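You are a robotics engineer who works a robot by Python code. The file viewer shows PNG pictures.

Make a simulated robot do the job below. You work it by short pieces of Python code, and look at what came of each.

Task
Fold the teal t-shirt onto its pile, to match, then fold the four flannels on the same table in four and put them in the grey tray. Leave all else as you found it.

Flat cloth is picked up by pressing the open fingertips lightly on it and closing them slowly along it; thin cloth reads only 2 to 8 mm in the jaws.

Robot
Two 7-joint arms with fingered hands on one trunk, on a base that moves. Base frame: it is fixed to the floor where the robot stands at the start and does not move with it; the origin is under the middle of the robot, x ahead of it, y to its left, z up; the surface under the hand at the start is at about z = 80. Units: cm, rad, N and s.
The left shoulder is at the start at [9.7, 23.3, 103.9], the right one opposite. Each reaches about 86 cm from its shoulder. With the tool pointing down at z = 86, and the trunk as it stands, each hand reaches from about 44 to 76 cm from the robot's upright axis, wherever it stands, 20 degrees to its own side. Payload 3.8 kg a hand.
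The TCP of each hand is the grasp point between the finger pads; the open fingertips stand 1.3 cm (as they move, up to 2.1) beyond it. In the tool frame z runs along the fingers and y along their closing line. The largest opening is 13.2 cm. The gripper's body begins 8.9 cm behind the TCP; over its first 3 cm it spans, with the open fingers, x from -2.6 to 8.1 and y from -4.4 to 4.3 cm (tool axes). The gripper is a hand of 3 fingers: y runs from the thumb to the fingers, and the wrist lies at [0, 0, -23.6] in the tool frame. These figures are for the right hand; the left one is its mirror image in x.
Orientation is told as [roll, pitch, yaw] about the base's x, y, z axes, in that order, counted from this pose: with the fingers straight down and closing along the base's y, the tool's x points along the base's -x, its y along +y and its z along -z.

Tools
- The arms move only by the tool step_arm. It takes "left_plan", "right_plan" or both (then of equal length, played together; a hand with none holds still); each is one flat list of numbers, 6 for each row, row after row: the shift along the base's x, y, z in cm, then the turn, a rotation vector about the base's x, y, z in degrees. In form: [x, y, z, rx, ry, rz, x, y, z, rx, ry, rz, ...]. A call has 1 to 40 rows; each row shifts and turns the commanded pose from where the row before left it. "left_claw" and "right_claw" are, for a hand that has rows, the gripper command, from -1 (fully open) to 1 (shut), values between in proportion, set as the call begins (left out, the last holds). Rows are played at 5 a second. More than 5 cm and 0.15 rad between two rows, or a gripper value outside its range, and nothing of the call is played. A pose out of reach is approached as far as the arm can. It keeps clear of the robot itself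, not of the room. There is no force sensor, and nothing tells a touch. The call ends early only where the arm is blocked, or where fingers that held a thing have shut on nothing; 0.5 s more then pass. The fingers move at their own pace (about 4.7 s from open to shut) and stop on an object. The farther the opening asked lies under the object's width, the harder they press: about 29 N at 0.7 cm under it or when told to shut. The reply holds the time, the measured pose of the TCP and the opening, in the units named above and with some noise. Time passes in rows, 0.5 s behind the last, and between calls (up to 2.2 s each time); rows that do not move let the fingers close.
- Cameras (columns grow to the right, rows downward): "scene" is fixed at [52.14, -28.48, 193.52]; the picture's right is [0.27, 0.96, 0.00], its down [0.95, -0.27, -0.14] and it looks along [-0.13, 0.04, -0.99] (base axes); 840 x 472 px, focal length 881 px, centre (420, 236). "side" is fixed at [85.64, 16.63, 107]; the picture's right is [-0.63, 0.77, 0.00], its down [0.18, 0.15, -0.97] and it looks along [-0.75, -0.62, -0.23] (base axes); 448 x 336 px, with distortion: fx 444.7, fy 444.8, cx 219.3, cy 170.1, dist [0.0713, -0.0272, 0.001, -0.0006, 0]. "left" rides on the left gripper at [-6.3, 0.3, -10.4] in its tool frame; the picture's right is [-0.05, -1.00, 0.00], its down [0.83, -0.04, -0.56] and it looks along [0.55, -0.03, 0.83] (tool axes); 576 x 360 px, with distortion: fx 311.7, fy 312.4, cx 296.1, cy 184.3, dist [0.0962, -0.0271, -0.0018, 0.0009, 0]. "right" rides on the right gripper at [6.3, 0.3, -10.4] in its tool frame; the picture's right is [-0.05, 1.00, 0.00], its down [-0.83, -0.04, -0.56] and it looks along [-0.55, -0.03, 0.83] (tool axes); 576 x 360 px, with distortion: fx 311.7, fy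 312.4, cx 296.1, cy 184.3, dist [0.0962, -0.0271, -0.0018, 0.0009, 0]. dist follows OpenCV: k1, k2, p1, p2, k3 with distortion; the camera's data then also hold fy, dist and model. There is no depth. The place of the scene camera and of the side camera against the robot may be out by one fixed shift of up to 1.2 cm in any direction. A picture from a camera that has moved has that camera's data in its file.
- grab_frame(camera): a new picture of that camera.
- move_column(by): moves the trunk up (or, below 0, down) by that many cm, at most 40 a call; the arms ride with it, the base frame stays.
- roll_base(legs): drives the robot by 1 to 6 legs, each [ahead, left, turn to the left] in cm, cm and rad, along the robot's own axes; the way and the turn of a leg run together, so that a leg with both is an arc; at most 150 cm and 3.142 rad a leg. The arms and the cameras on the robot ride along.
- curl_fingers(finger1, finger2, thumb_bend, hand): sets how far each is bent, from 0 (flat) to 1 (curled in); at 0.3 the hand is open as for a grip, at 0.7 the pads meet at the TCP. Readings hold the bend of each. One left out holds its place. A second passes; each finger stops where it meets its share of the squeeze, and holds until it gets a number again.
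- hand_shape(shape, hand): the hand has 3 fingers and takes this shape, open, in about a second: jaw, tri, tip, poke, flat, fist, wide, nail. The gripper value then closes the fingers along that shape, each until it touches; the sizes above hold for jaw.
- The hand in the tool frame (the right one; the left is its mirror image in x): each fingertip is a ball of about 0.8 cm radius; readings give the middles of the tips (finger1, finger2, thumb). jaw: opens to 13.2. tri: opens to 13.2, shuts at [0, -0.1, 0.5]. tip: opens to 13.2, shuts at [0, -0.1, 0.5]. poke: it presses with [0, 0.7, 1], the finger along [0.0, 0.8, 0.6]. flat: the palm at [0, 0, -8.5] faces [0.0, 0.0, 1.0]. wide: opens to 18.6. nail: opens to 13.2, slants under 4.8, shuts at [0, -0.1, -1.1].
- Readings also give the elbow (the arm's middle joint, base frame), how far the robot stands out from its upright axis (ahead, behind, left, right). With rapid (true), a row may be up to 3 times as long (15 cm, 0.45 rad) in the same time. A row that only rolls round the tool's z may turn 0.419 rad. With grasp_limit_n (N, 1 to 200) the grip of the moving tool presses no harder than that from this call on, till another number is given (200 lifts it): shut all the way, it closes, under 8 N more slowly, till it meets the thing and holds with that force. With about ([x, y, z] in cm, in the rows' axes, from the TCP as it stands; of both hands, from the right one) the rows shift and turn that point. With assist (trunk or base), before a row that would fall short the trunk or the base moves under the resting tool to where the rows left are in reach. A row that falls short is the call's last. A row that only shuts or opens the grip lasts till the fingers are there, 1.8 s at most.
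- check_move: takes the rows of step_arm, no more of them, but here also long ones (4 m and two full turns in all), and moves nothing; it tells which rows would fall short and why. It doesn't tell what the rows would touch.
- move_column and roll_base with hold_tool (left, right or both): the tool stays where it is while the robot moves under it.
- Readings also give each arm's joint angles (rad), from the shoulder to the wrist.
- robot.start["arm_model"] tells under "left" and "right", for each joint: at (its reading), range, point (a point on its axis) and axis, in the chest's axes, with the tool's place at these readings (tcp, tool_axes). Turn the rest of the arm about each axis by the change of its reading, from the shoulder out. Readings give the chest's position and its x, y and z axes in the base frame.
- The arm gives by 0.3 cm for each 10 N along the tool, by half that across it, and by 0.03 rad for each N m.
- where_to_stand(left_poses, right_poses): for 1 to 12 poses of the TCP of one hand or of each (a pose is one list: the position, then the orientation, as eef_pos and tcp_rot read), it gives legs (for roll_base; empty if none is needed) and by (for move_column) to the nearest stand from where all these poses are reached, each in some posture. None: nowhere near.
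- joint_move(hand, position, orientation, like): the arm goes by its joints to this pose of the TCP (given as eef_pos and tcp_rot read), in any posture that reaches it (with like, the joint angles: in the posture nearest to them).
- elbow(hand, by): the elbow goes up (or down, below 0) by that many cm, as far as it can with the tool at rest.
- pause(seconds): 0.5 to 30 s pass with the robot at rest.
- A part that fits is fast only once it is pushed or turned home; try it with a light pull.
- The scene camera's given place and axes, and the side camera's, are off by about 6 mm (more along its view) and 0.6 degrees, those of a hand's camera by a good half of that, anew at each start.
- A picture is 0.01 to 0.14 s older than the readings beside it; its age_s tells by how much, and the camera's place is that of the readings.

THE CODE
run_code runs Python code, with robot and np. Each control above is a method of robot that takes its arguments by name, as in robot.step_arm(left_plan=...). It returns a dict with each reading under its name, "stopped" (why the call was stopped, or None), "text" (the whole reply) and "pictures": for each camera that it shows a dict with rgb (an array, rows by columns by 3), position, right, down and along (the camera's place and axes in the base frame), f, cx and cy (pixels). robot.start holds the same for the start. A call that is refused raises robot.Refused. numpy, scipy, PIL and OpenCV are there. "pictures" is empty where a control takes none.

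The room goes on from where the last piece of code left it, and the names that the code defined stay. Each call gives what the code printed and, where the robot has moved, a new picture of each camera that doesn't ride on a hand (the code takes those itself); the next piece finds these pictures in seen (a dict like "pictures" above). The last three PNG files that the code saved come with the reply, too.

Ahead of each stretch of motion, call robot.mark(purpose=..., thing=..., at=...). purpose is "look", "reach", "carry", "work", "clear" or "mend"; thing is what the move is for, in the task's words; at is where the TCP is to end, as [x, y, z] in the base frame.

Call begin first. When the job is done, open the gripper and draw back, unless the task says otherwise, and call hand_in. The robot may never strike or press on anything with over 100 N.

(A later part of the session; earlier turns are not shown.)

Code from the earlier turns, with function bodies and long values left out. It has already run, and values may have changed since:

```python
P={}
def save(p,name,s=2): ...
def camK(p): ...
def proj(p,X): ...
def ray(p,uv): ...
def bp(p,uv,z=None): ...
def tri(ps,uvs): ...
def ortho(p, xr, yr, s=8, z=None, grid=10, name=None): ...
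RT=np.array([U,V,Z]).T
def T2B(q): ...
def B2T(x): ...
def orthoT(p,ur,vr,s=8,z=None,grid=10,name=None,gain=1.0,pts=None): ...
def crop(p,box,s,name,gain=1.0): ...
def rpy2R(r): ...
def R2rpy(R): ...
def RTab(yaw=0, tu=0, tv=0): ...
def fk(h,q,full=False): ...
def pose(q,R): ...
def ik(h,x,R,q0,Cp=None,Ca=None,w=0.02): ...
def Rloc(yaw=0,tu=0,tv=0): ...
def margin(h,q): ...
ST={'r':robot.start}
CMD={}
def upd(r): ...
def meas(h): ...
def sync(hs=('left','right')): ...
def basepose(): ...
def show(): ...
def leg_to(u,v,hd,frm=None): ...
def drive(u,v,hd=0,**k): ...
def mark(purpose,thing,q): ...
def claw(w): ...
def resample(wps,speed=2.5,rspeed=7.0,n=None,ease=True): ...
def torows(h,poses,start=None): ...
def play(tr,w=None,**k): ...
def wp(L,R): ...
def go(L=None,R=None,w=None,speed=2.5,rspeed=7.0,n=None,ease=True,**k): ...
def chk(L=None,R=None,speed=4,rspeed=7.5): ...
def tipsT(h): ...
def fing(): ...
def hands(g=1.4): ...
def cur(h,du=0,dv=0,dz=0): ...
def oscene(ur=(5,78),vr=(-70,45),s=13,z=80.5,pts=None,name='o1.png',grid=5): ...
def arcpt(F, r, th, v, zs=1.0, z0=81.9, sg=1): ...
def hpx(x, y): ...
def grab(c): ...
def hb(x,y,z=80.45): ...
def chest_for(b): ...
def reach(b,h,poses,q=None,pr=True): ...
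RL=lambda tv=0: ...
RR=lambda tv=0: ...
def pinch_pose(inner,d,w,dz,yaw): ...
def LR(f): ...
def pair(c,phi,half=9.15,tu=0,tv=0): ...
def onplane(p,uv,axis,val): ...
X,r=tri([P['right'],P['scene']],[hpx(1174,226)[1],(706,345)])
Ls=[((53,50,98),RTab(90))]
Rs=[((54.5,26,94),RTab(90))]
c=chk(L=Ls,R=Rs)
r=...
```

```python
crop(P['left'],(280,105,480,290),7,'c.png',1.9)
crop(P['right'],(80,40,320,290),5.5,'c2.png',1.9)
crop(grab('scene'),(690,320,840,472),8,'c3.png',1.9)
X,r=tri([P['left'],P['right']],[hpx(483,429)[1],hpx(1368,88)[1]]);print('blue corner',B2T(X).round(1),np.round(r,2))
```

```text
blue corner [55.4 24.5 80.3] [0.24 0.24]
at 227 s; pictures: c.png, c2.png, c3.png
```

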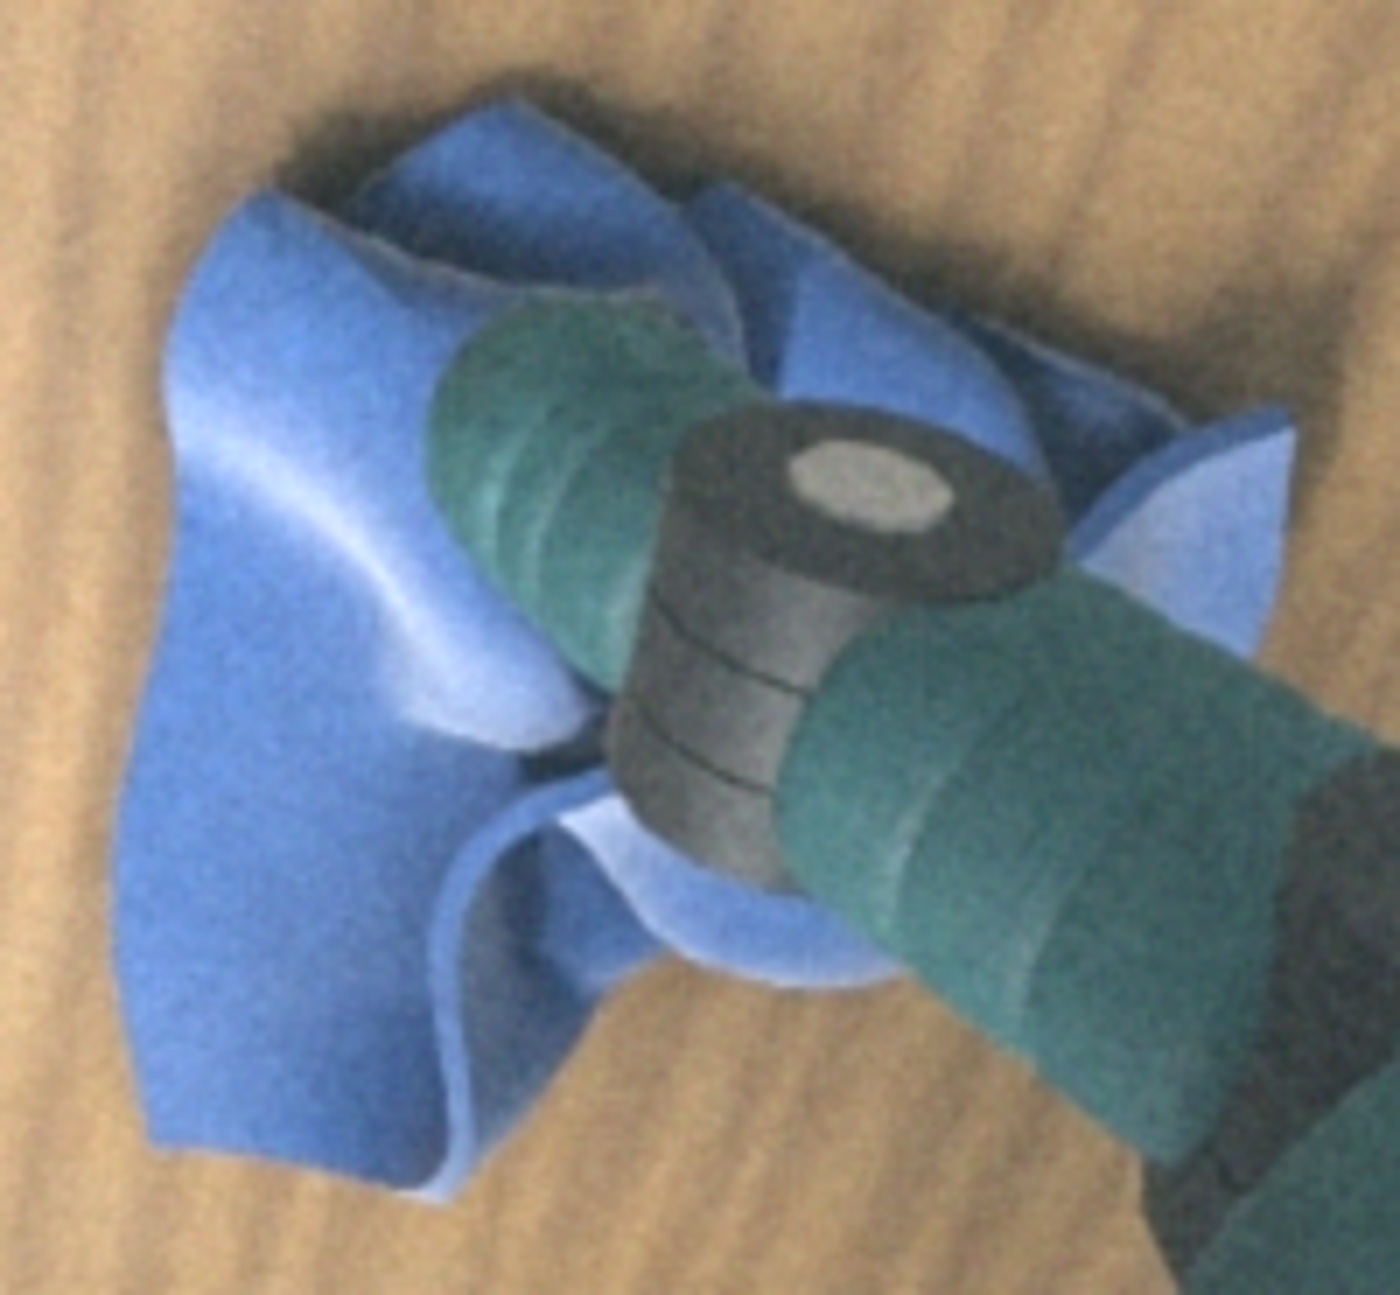

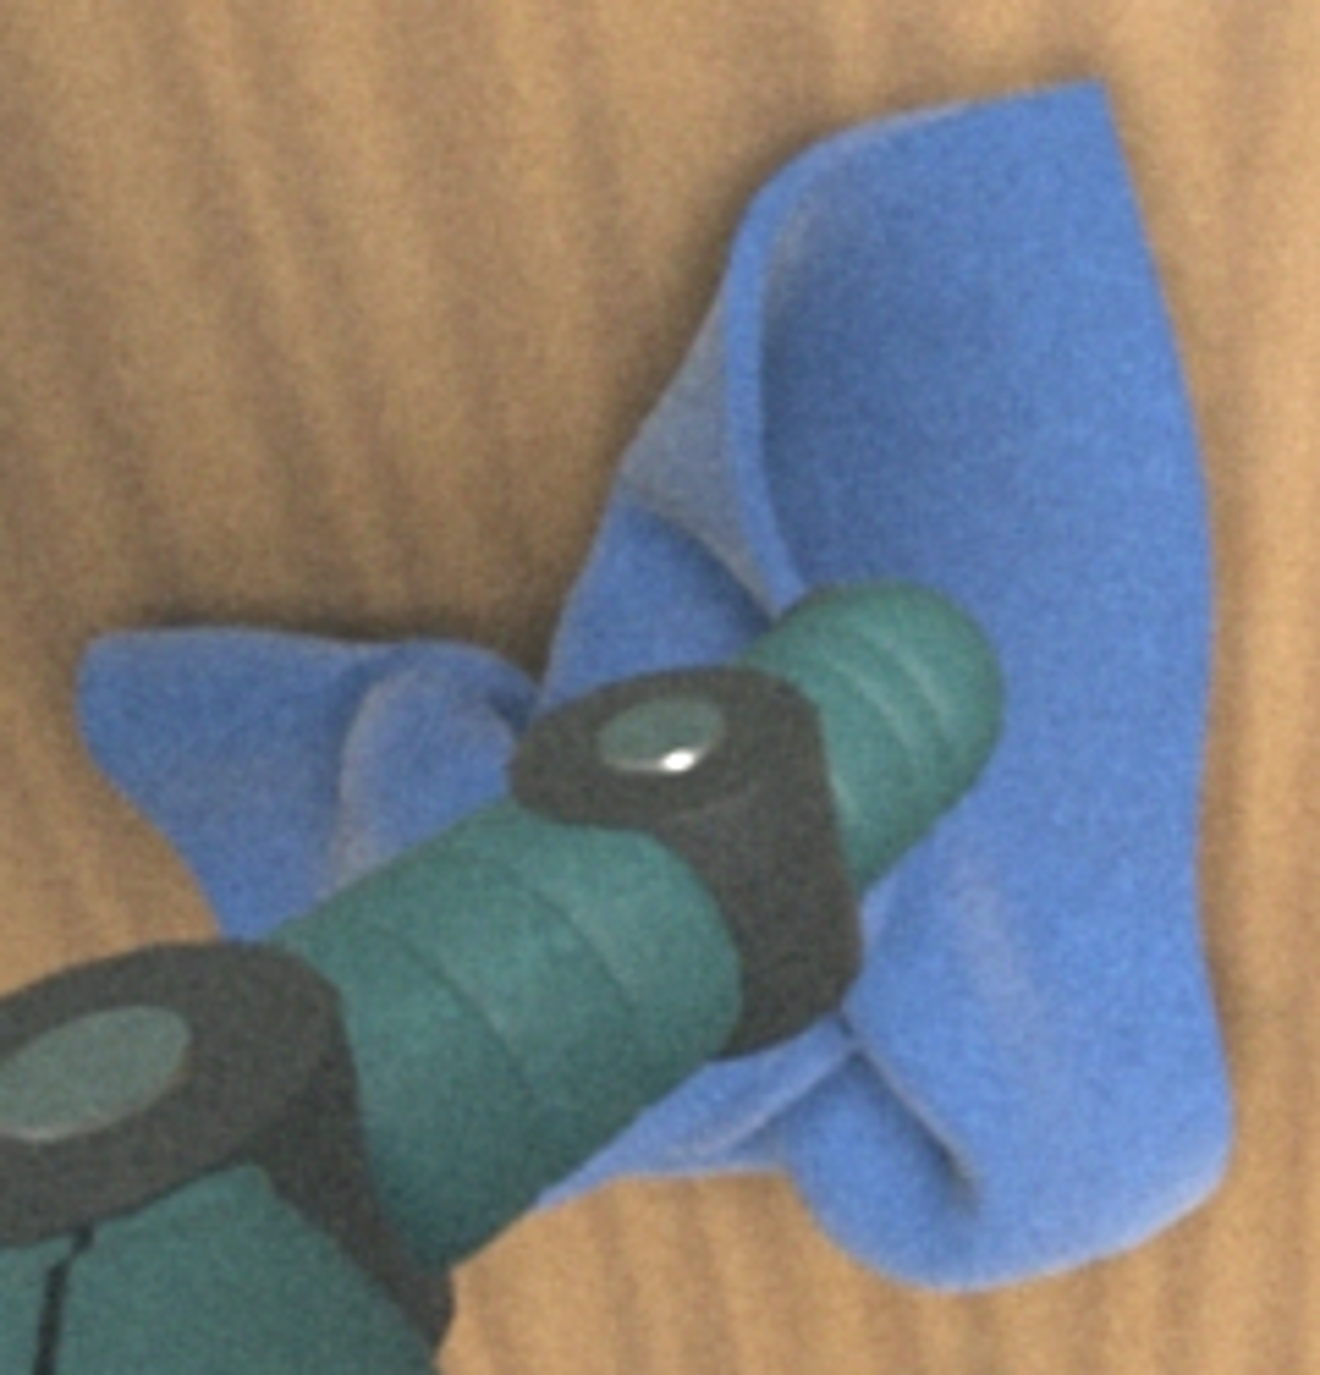

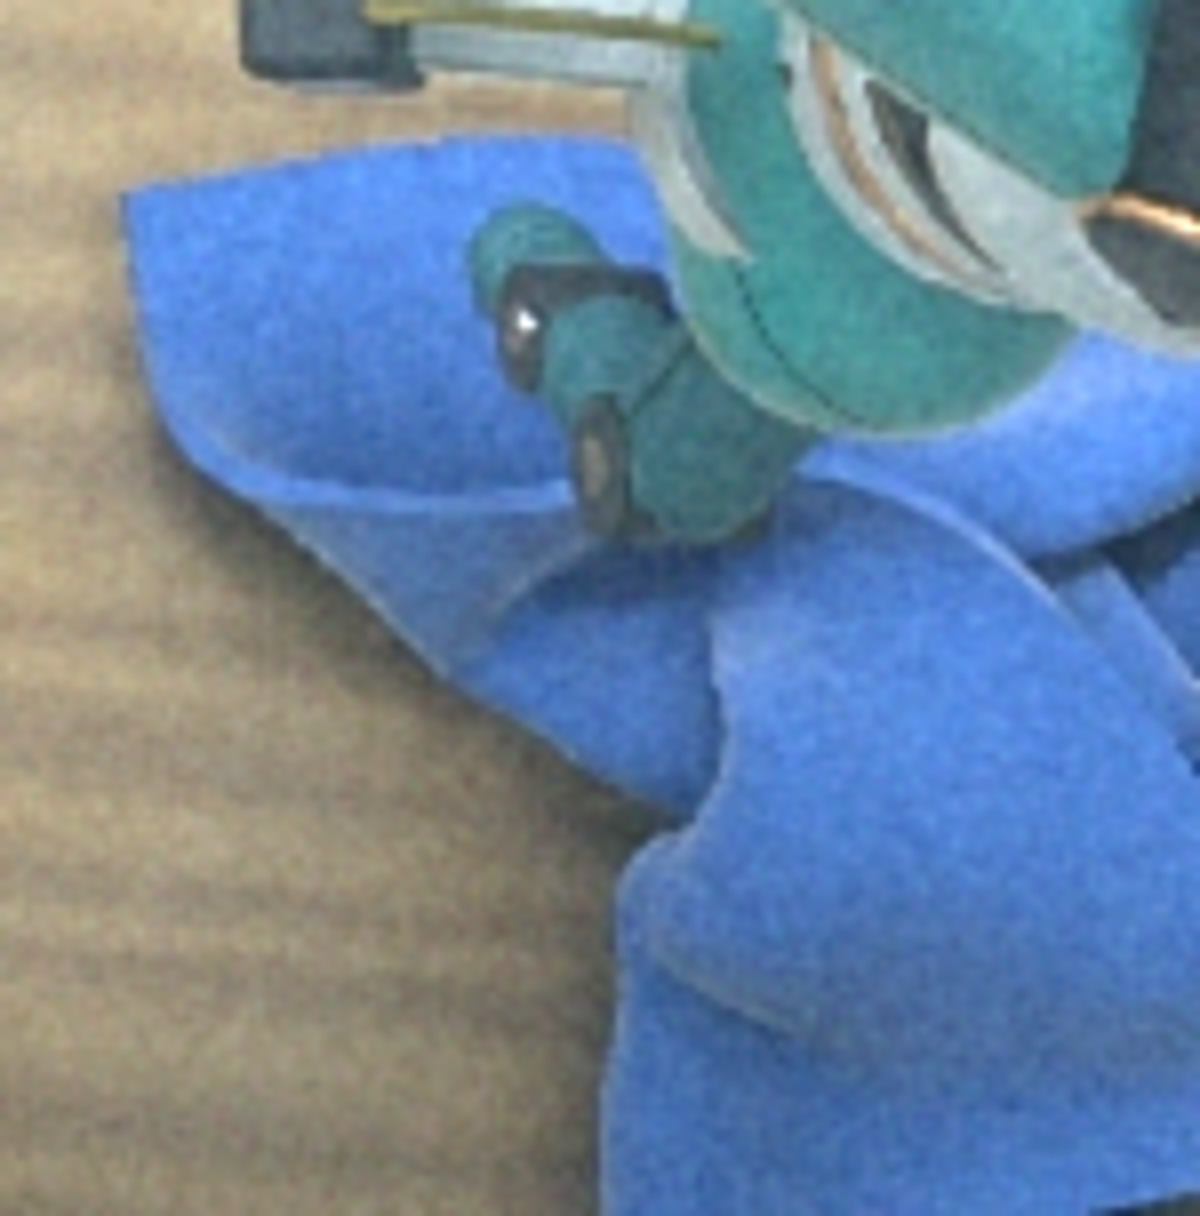

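```python
def ydir(yaw): return np.array([-np.sin(np.radians(yaw)),np.cos(np.radians(yaw)),0])
def G(h,poses,**k): return go(**{('L' if h=='left' else 'R'):poses},**k)
def lag(h): return round(meas(h)[0][2]-CMD[h][0][2],2)
yaw=170;inn=-ydir(yaw)
g=np.array([56.7,25.0,81.4])+inn*2.5
mark('reach','blue flannel, corner',g)
r=G('right',[(g+[0,0,4],RTab(yaw)),g],w=3.4,speed=1.5,rspeed=8)
show();print(lag('right'));hands()
```

```text
left [52.94 49.91 98.07] cmd [53. 50. 98.] z [ 0. -0. -1.] y [-1.  0. -0.] w 3.06 q [ 1.83  1.06 -1.62  1.51 -1.3   1.38  0.77]
right [57.14 27.36 81.38] cmd [57.13 27.46 81.4 ] z [-0.01  0.   -1.  ] y [-0.17 -0.98  0.  ] w 3.45 q [ 1.61  0.26 -1.52  0.74 -1.5   1.3  -0.58]
base [ 0.5 27.2  0.4] t 230.5 chest [8.21, 25.99, 117.33]
-0.02
at 231 s; pictures: scene, side, hands.png
```

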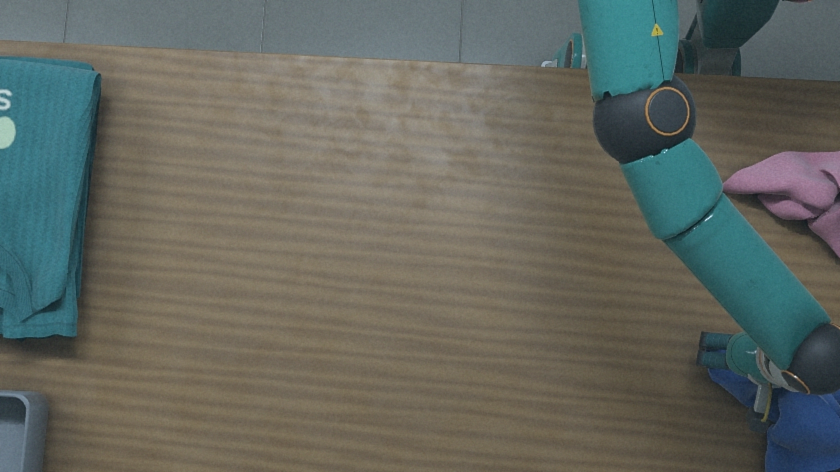

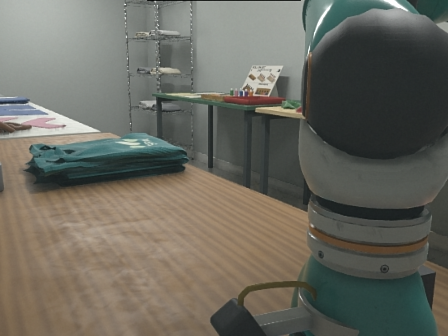

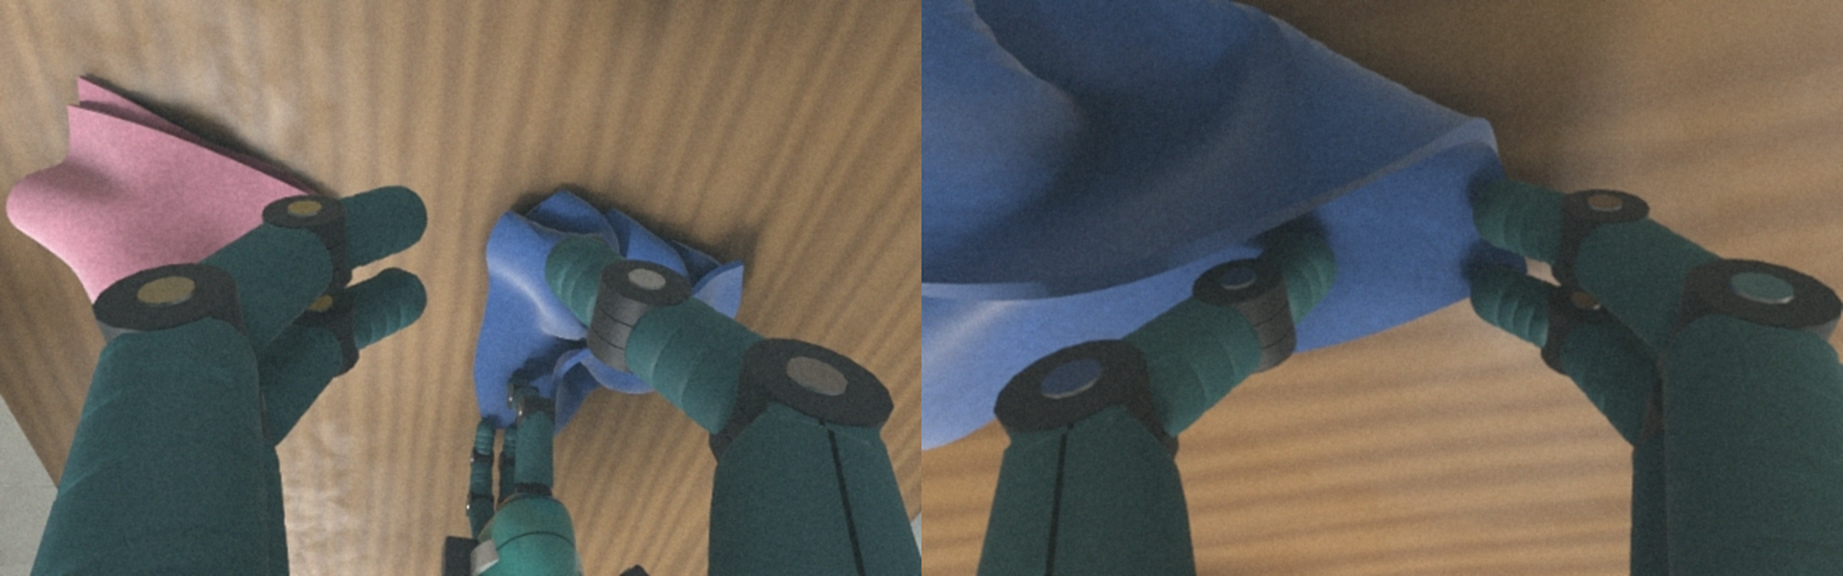

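```python
r=G('right',[cur('right',dz=-.3)],n=2);print(lag('right'))
r=G('right',[CMD['right'][0]+inn*1.4],n=6,ease=False,w=0)
show();fing();hands()
```

```text
0.15
left [52.91 49.91 98.03] cmd [53. 50. 98.] z [ 0. -0. -1.] y [-1.  0. -0.] w 3.06 q [ 1.83  1.06 -1.62  1.51 -1.3   1.38  0.77]
right [57.4  28.72 81.36] cmd [57.38 28.84 81.1 ] z [-0.  0. -1.] y [-0.17 -0.98  0.  ] w 0.0 q [ 1.62  0.19 -1.51  0.64 -1.49  1.31 -0.62]
base [ 0.5 27.2  0.4] t 233.2 chest [8.18, 26.0, 117.32]
left [[-1.15, 2.22, 0.52], [1.18, 2.27, 0.53], [-0.01, -2.36, 0.41]] [0.61, 0.61, 0.61]
right [[1.16, 0.81, 0.67], [-1.14, 0.67, 0.54], [0.0, -1.14, 0.44]] [0.69, 0.7, 0.7]
at 234 s; pictures: scene, side, hands.png
```

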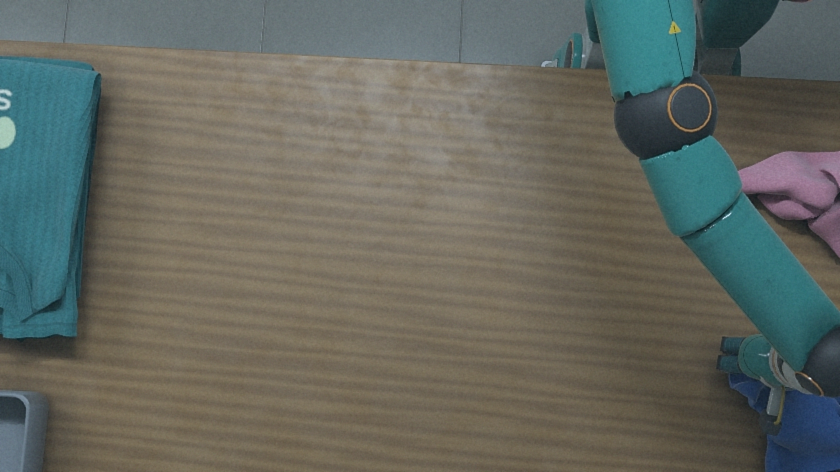

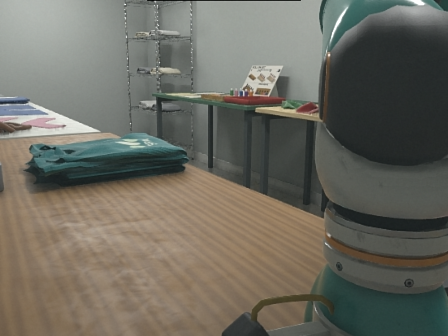

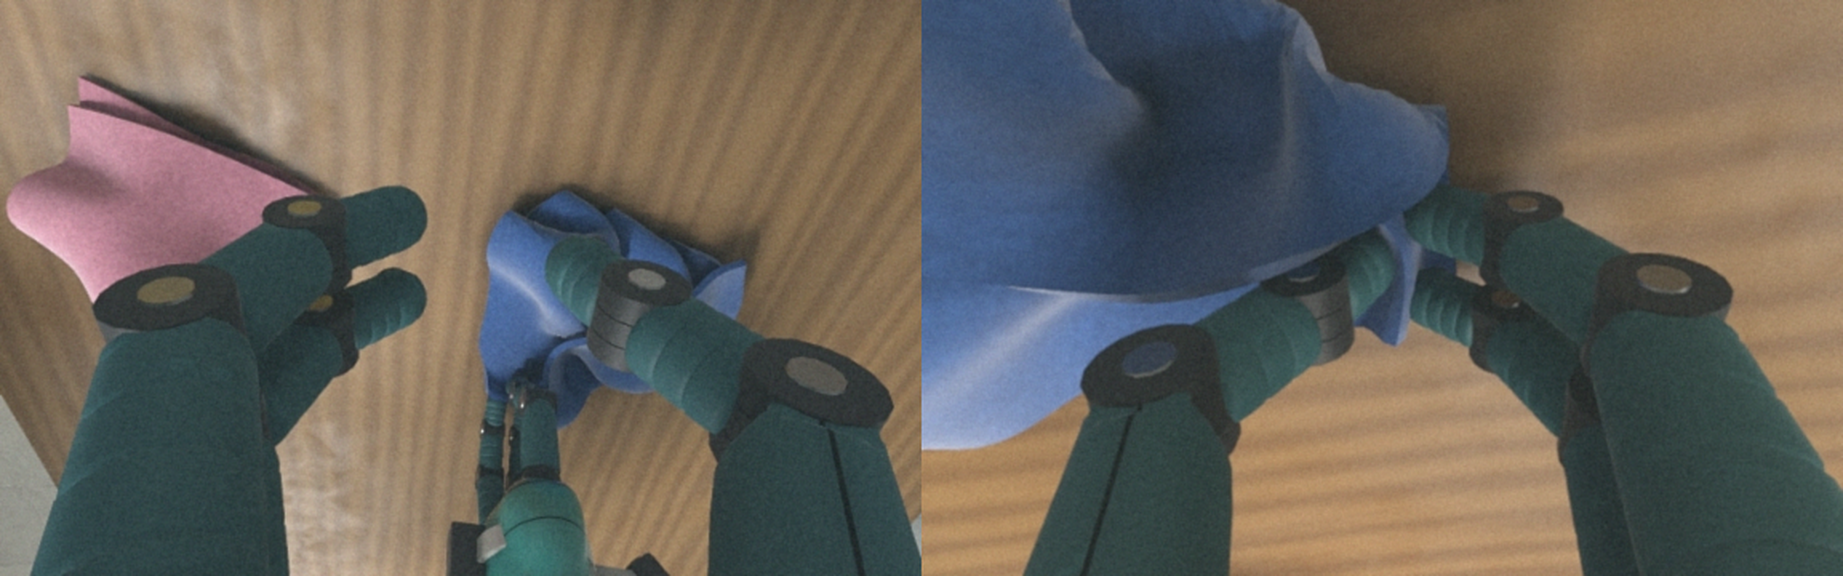

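```python
Rs=[((57.4,29,88),RTab(170)),((54,25,104),RTab(150)),((44,12,122),RTab(120))]
c=chk(R=Rs)
if c['text'].startswith('every row'):
    mark('carry','blue flannel',(44,12,122))
    r=go(R=Rs,speed=2.6)
show();fing();hands();save(np.clip(grab('side')['rgb']*1.5,0,255).astype(np.uint8),'c.png',3)
```

```text
every row is in reach
right fingertips at the last pose, as now bent (base frame): [[44.9, -4.2, 121.4], [44.5, -1.9, 121.4], [46.5, -2.7, 121.5]]
left [52.93 49.92 98.06] cmd [53. 50. 98.] z [ 0. -0. -1.] y [-1.  0. -0.] w 3.06 q [ 1.84  1.07 -1.61  1.51 -1.3   1.38  0.77]
right [ 43.99  11.89 121.95] cmd [ 44.  12. 122.] z [ 0.  0. -1.] y [-0.86 -0.51 -0.  ] w 0.0 q [ 2.17  1.08 -1.31  1.55 -1.06  1.86  0.51]
base [ 0.5 27.2  0.4] t 238.3 chest [8.25, 25.98, 117.28]
left [[-1.15, 2.22, 0.52], [1.18, 2.27, 0.53], [-0.01, -2.36, 0.41]] [0.61, 0.61, 0.61]
right [[1.21, 0.6, 0.56], [-1.22, 0.56, 0.54], [0.0, -0.89, 0.45]] [0.71, 0.71, 0.7]
at 240 s; pictures: scene, side, hands.png, c.png
```

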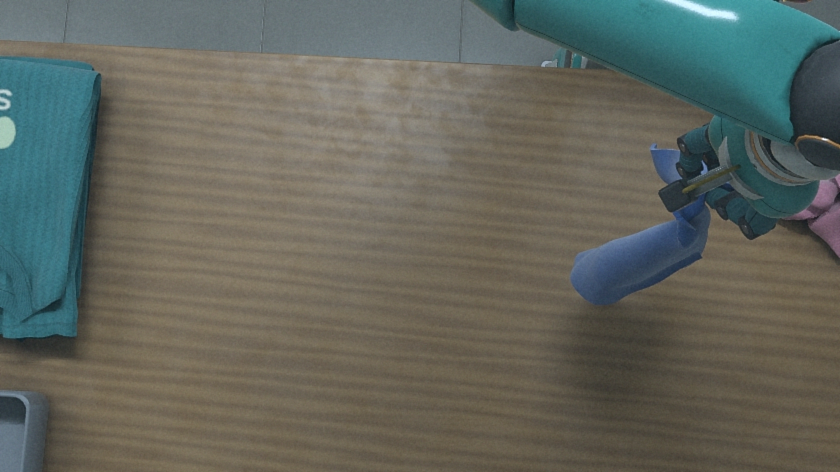

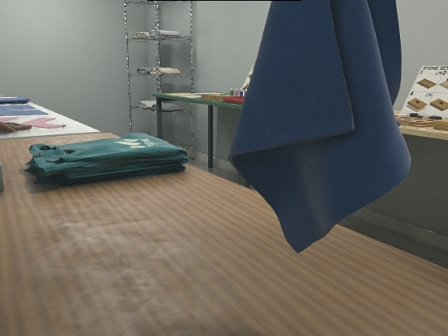

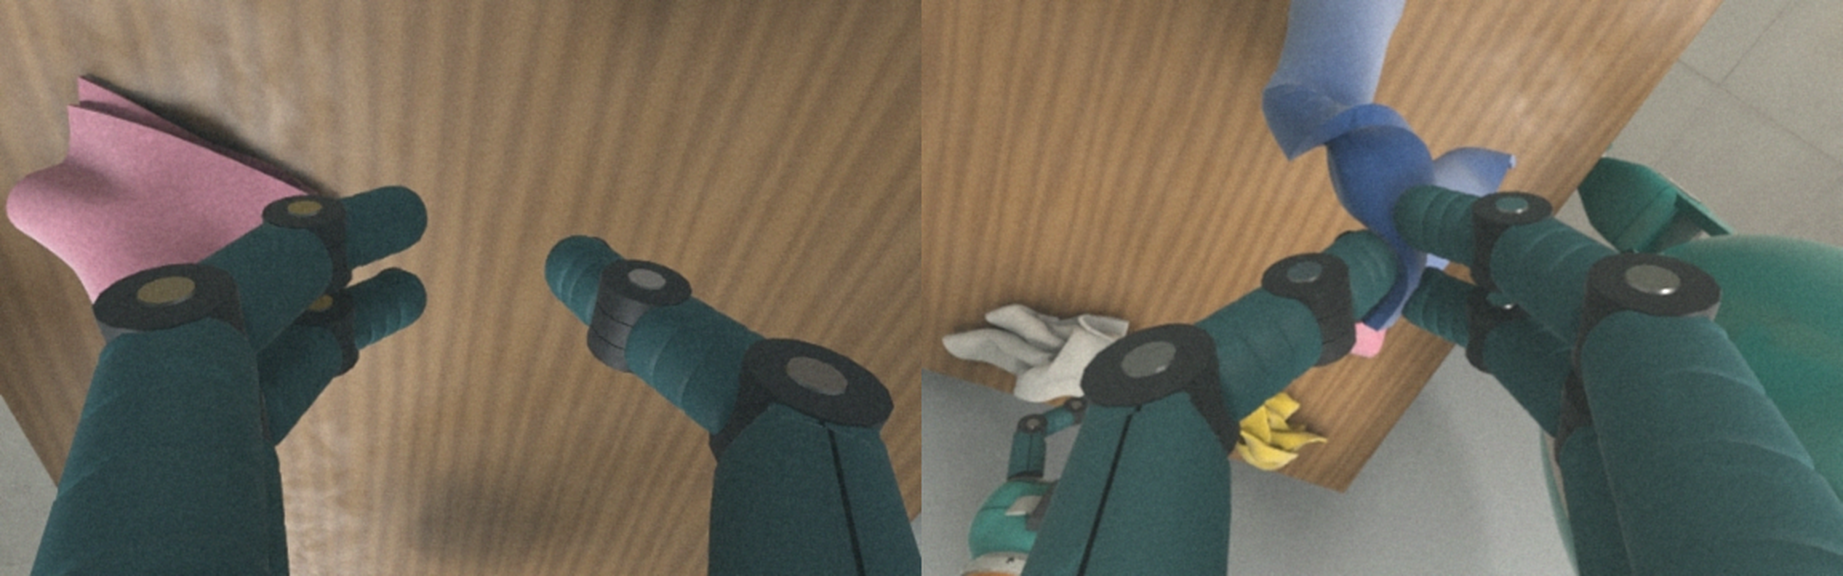

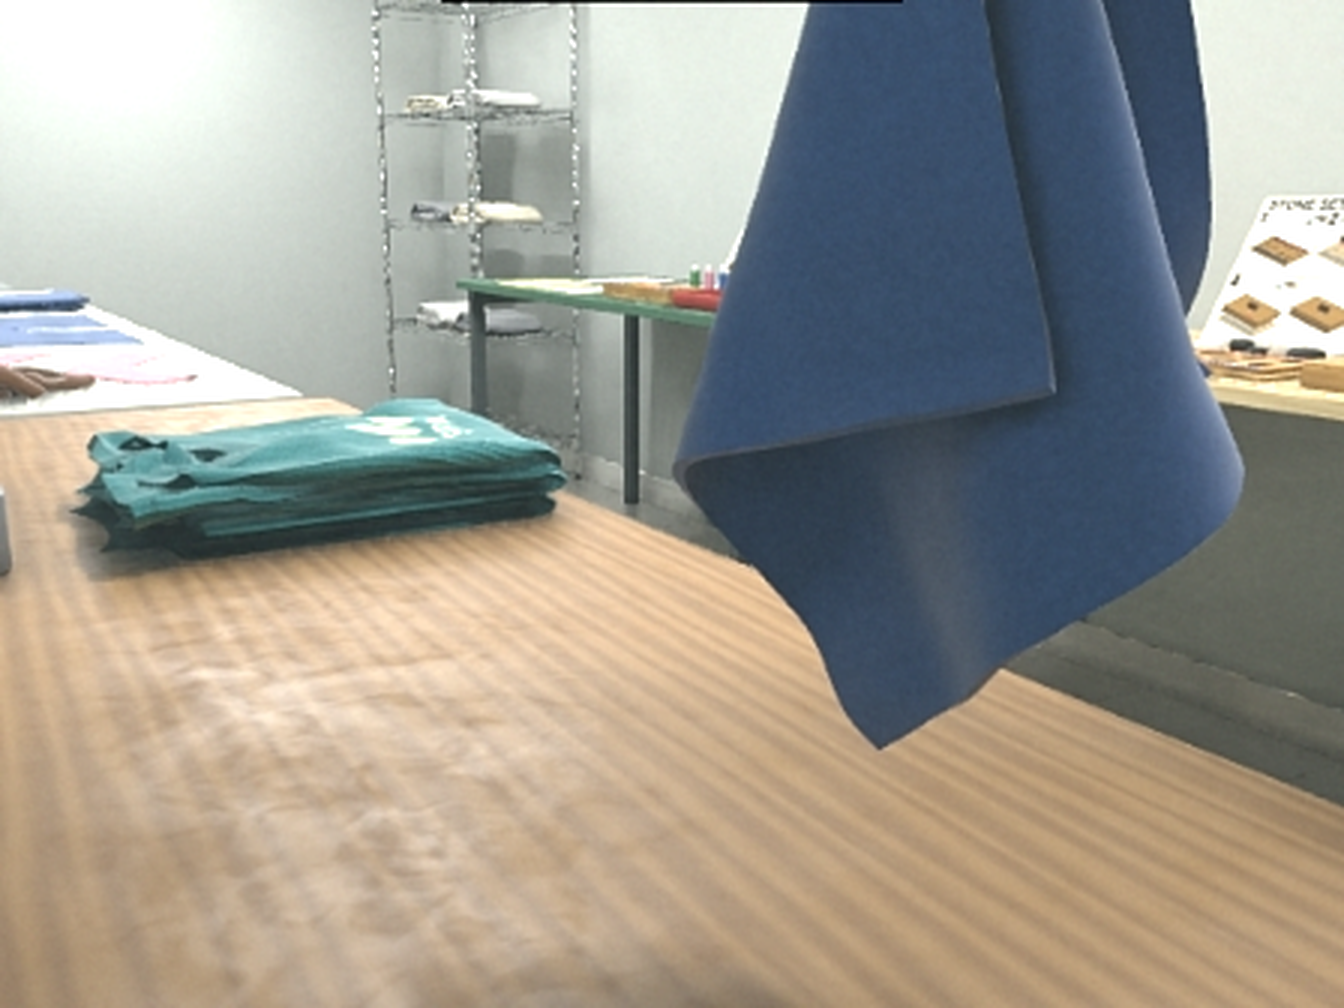

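```python
sc=grab('scene');sd=grab('side');rt=grab('right')
crop(sc,(550,110,790,330),5,'c.png',1.7);crop(rt,(190,0,400,220),5,'c2.png',1.6);crop(sd,(210,0,448,280),4,'c3.png',1.8)
```

```text
at 242 s; pictures: c.png, c2.png, c3.png
```

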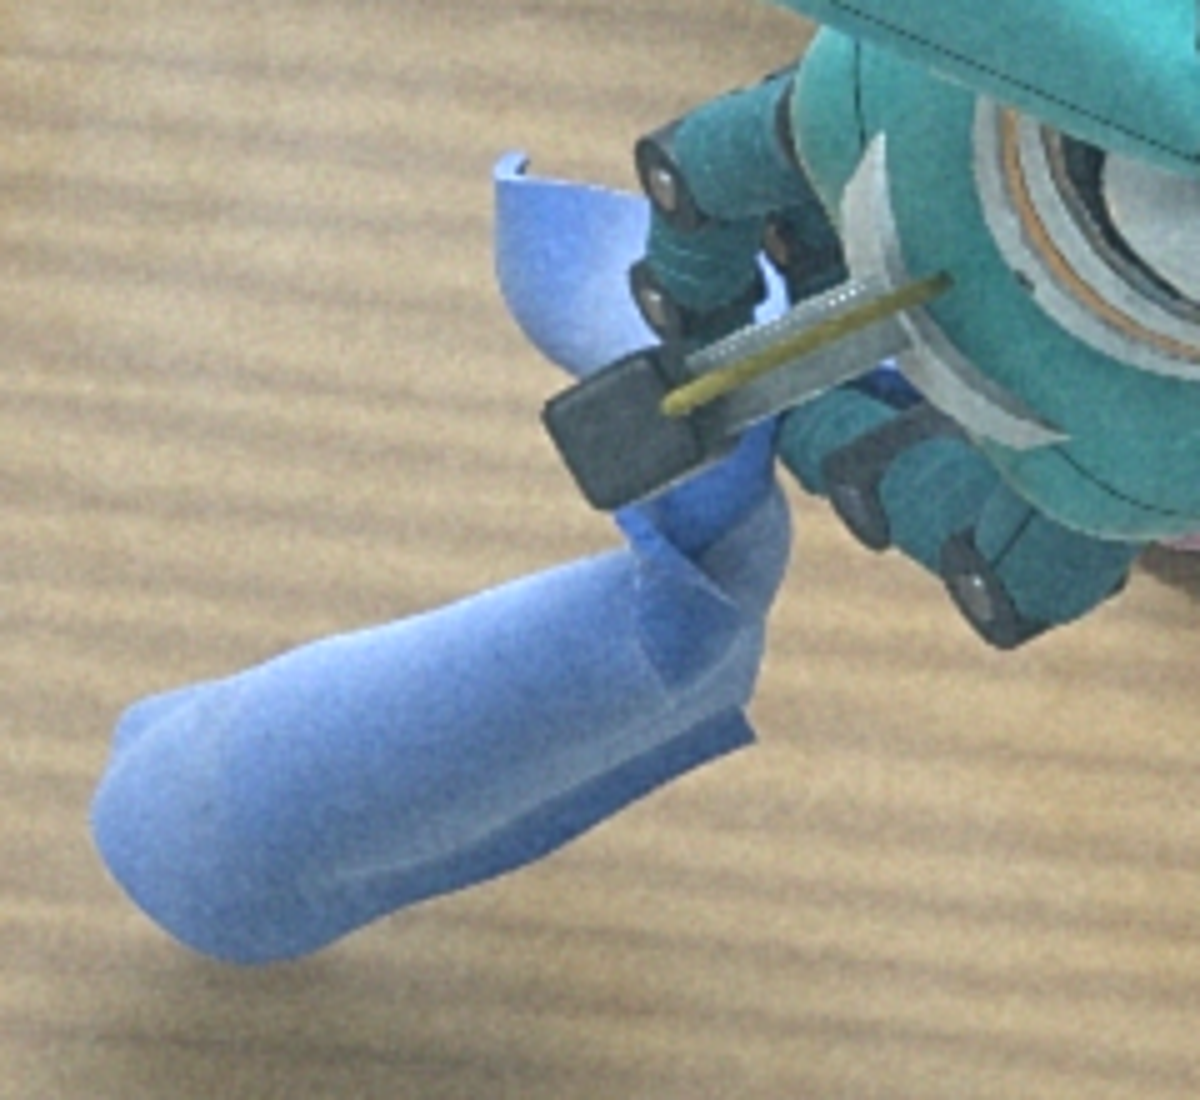

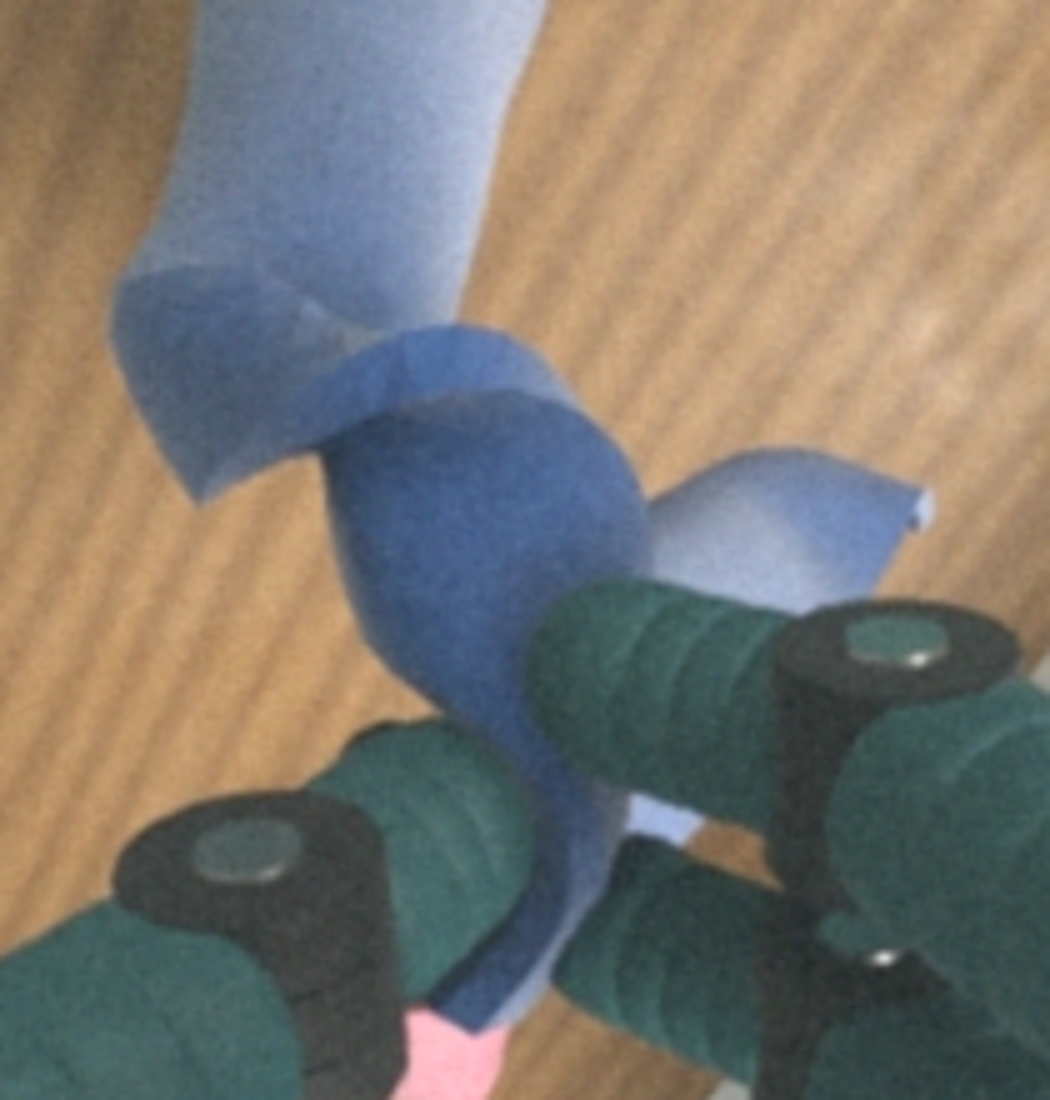

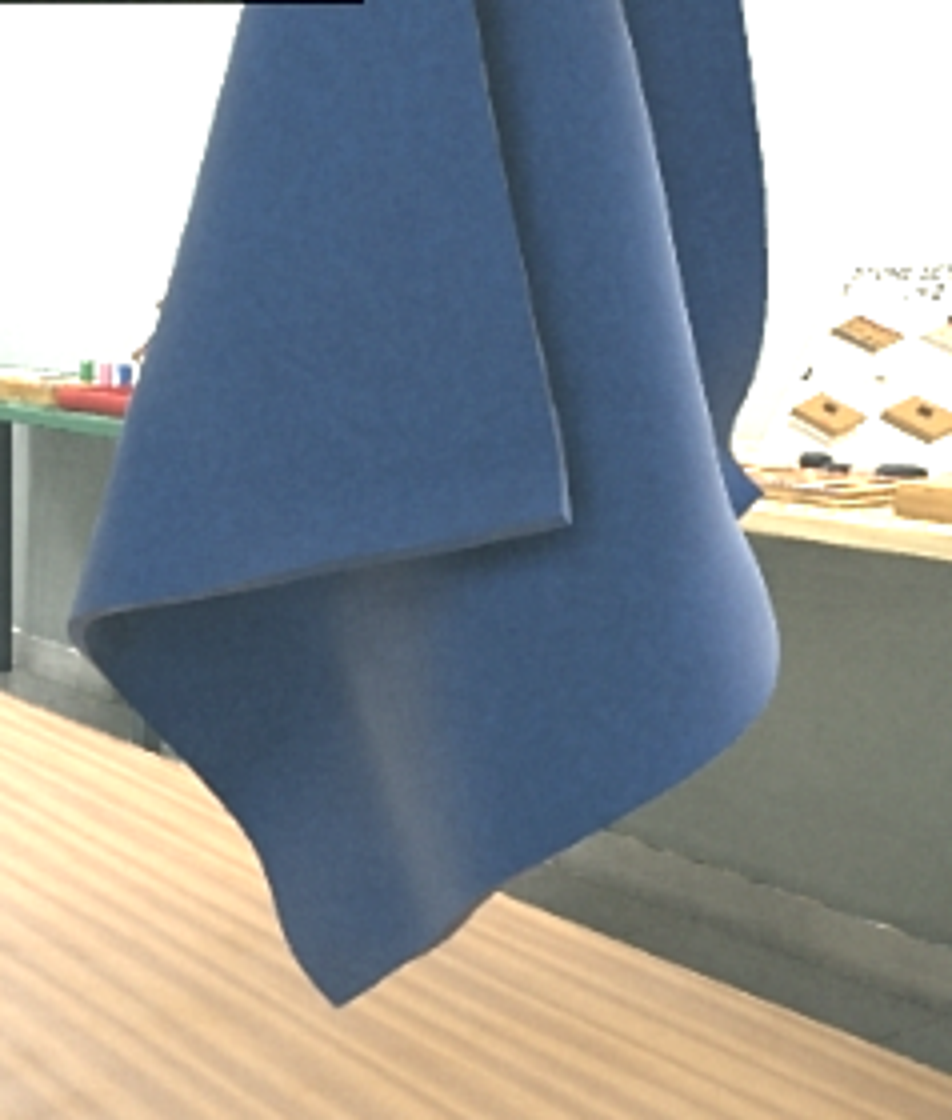

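```python
def T3(ps,uvs,nm=''):
    X,r=tri(ps,uvs);X=B2T(X);print(nm,X.round(1),np.round(r,2));return X
s_=lambda x,y:(550+x/5,110+y/5);r_=lambda x,y:(190+x/5,y/5);d_=lambda x,y:(210+x/4,y/4)
Bc=T3([sc,rt,sd],[s_(755,740),r_(200,503),d_(570,522)],'B')
T3([sc,sd],[s_(755,740),d_(570,522)],'B')
Dc=T3([sc,rt,sd],[s_(523,155),r_(925,520),d_(762,495)],'D')
Fc=T3([sc,sd],[s_(230,960),d_(72,630)],'fold')
for vv in (8,10,12,14): print(onplane(sd,d_(338,1007),1,vv),onplane(sd,d_(778,660),1,vv),onplane(sd,d_(475,0),1,vv+4))
print(meas('right')[0])
```

```text
B [ 47.3  18.2 101.9] [0.73 0.72 0.16]
B [ 46.8  17.8 101.7] [0.13 0.13]
D [ 34.3  12.9 100.8] [0.25 0.31 0.06]
fold [52.   7.4 98.2] [0.45 0.45]
[43.9  8.  86.6] [25.9  8.  94.4] [ 44.8  12.  112.6]
[45.7 10.  87.7] [28.7 10.  95.1] [ 46.8  14.  112.2]
[47.5 12.  88.9] [31.6 12.  95.9] [ 48.7  16.  111.9]
[49.3 14.  90.1] [34.4 14.  96.6] [ 50.7  18.  111.5]
[ 43.98894925  11.89404658 121.95      ]
at 242 s; pictures: none, as the robot has not moved
```

```python
def Rzy(z,y):
    z=np.array(z,float);z/=np.linalg.norm(z);y=np.array(y,float);y-=z*(y@z);y/=np.linalg.norm(y)
    return RT@np.array([np.cross(y,z),y,z]).T
Bc=np.array([47.0,18.0,101.8]);zt=np.array([0.41,-0.86,-0.29]);zt/=np.linalg.norm(zt);yt=np.array([-0.9,-0.43,0])
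Rg=Rzy(zt,yt);up=np.cross(zt,yt);up*=np.sign(up[2]);print(up)
gp=Bc+zt*1.6+up*1.9
Ls=[(gp-zt*7,Rg)]
c=chk(L=Ls+[(gp,Rg)])
if c['text'].startswith('every row'):
    mark('reach','blue flannel, second corner',gp)
    r=go(L=Ls,speed=2.6,w=3.6)
show();hands();crop(grab('side'),(210,0,448,280),4,'c3.png',1.8)
```

```text
[ 0.12521444 -0.26207673  0.95422036]
every row is in reach
left fingertips at the last pose, as now bent (base frame): [[48.3, -0.5, 101.9], [48.3, -1.2, 104.2], [52.9, -0.2, 103.1]]
left [ 45.01  22.13 105.1 ] cmd [ 45.01  22.17 105.19] z [ 0.42 -0.86 -0.29] y [-0.9  -0.43  0.  ] w 3.66 q [ 1.23  1.   -1.09  2.2  -2.5   0.44  2.33]
right [ 44.    11.88 121.88] cmd [ 44.  12. 122.] z [-0.    0.01 -1.  ] y [-0.87 -0.5  -0.  ] w 0.0 q [ 2.17  1.08 -1.31  1.55 -1.06  1.86  0.52]
base [ 0.4 27.3  0.4] t 248.2 chest [8.27, 25.98, 117.26]
at 248 s; pictures: scene, side, hands.png, c3.png
```

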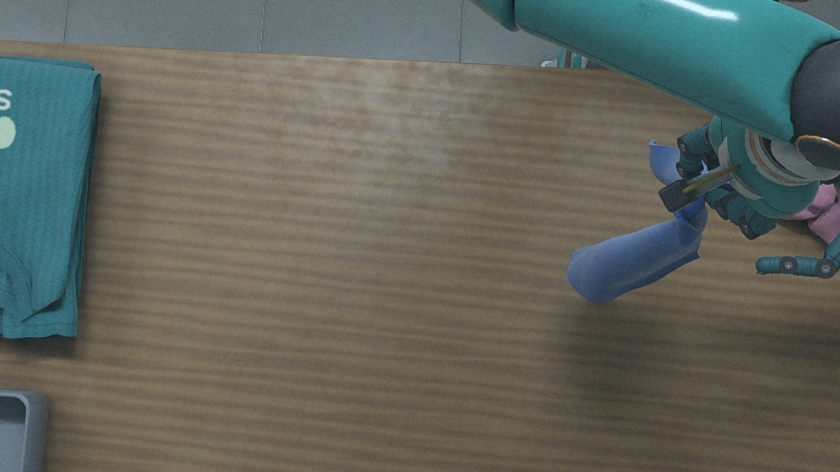

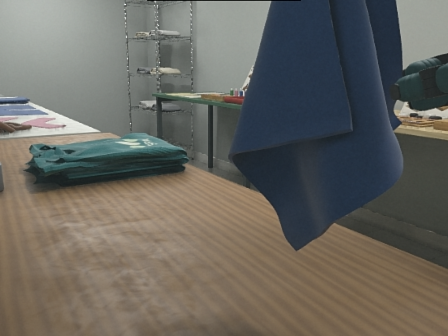

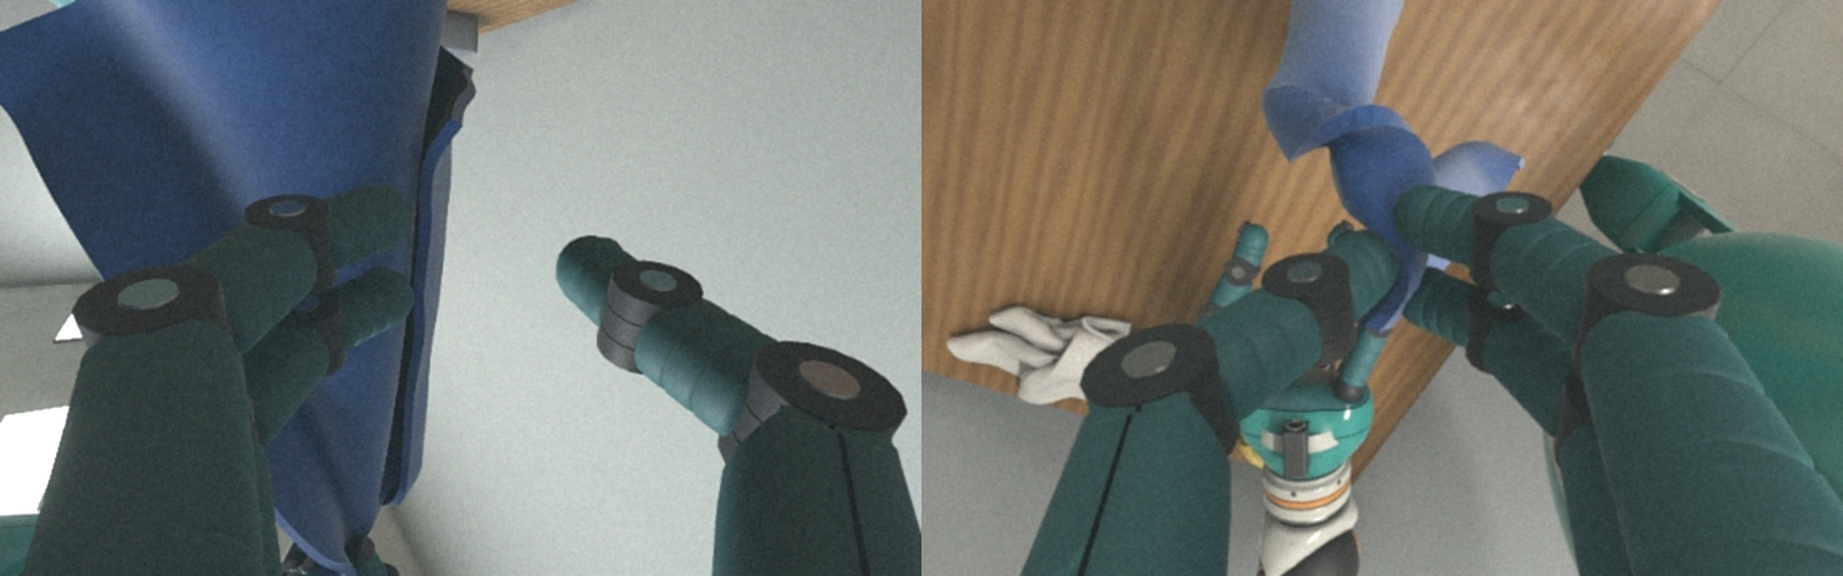

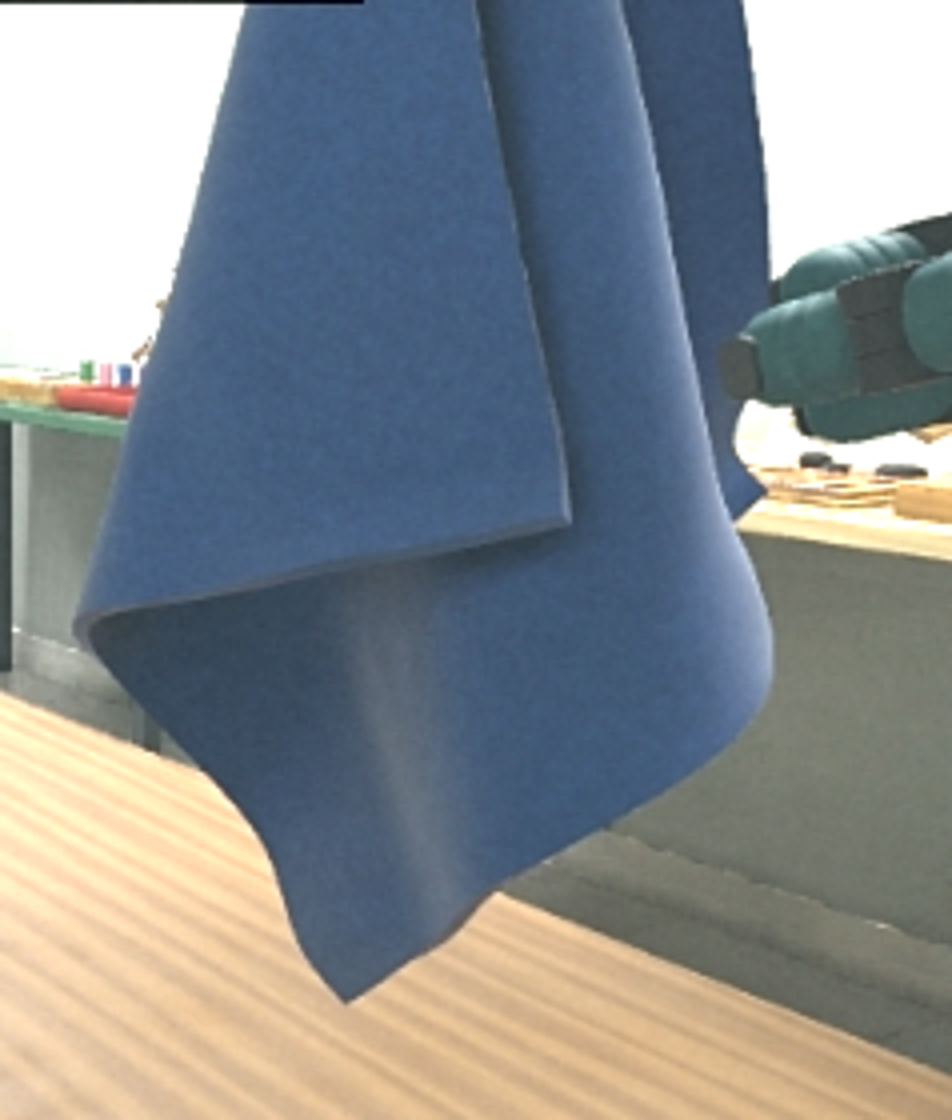

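```python
crop(P['left'],(200,0,400,260),5,'c.png',2.0)
def intool(h,X):
    p,R=meas(h);return (R.T@T2B(np.array(X)-p)).round(1)
B2=T3([P['left'],P['side']],[hpx(453,124)[1],d_(570,522)],'B');print(intool('left',B2))
B3=T3([P['left'],P['side'],P['right']],[hpx(453,124)[1],d_(570,522),hpx(1291,160)[1]],'B');print(intool('left',B3))
crop(grab('scene'),(550,110,840,330),5,'c2.png',1.7)
```

```text
B [ 46.5  17.3 101.6] [0.02 0.02]
[-1.9  0.8  5.8]
B [ 47.1  18.1 101.8] [0.94 0.13 0.91]
[-1.9 -0.2  5.3]
at 248 s; pictures: c.png, c2.png
```

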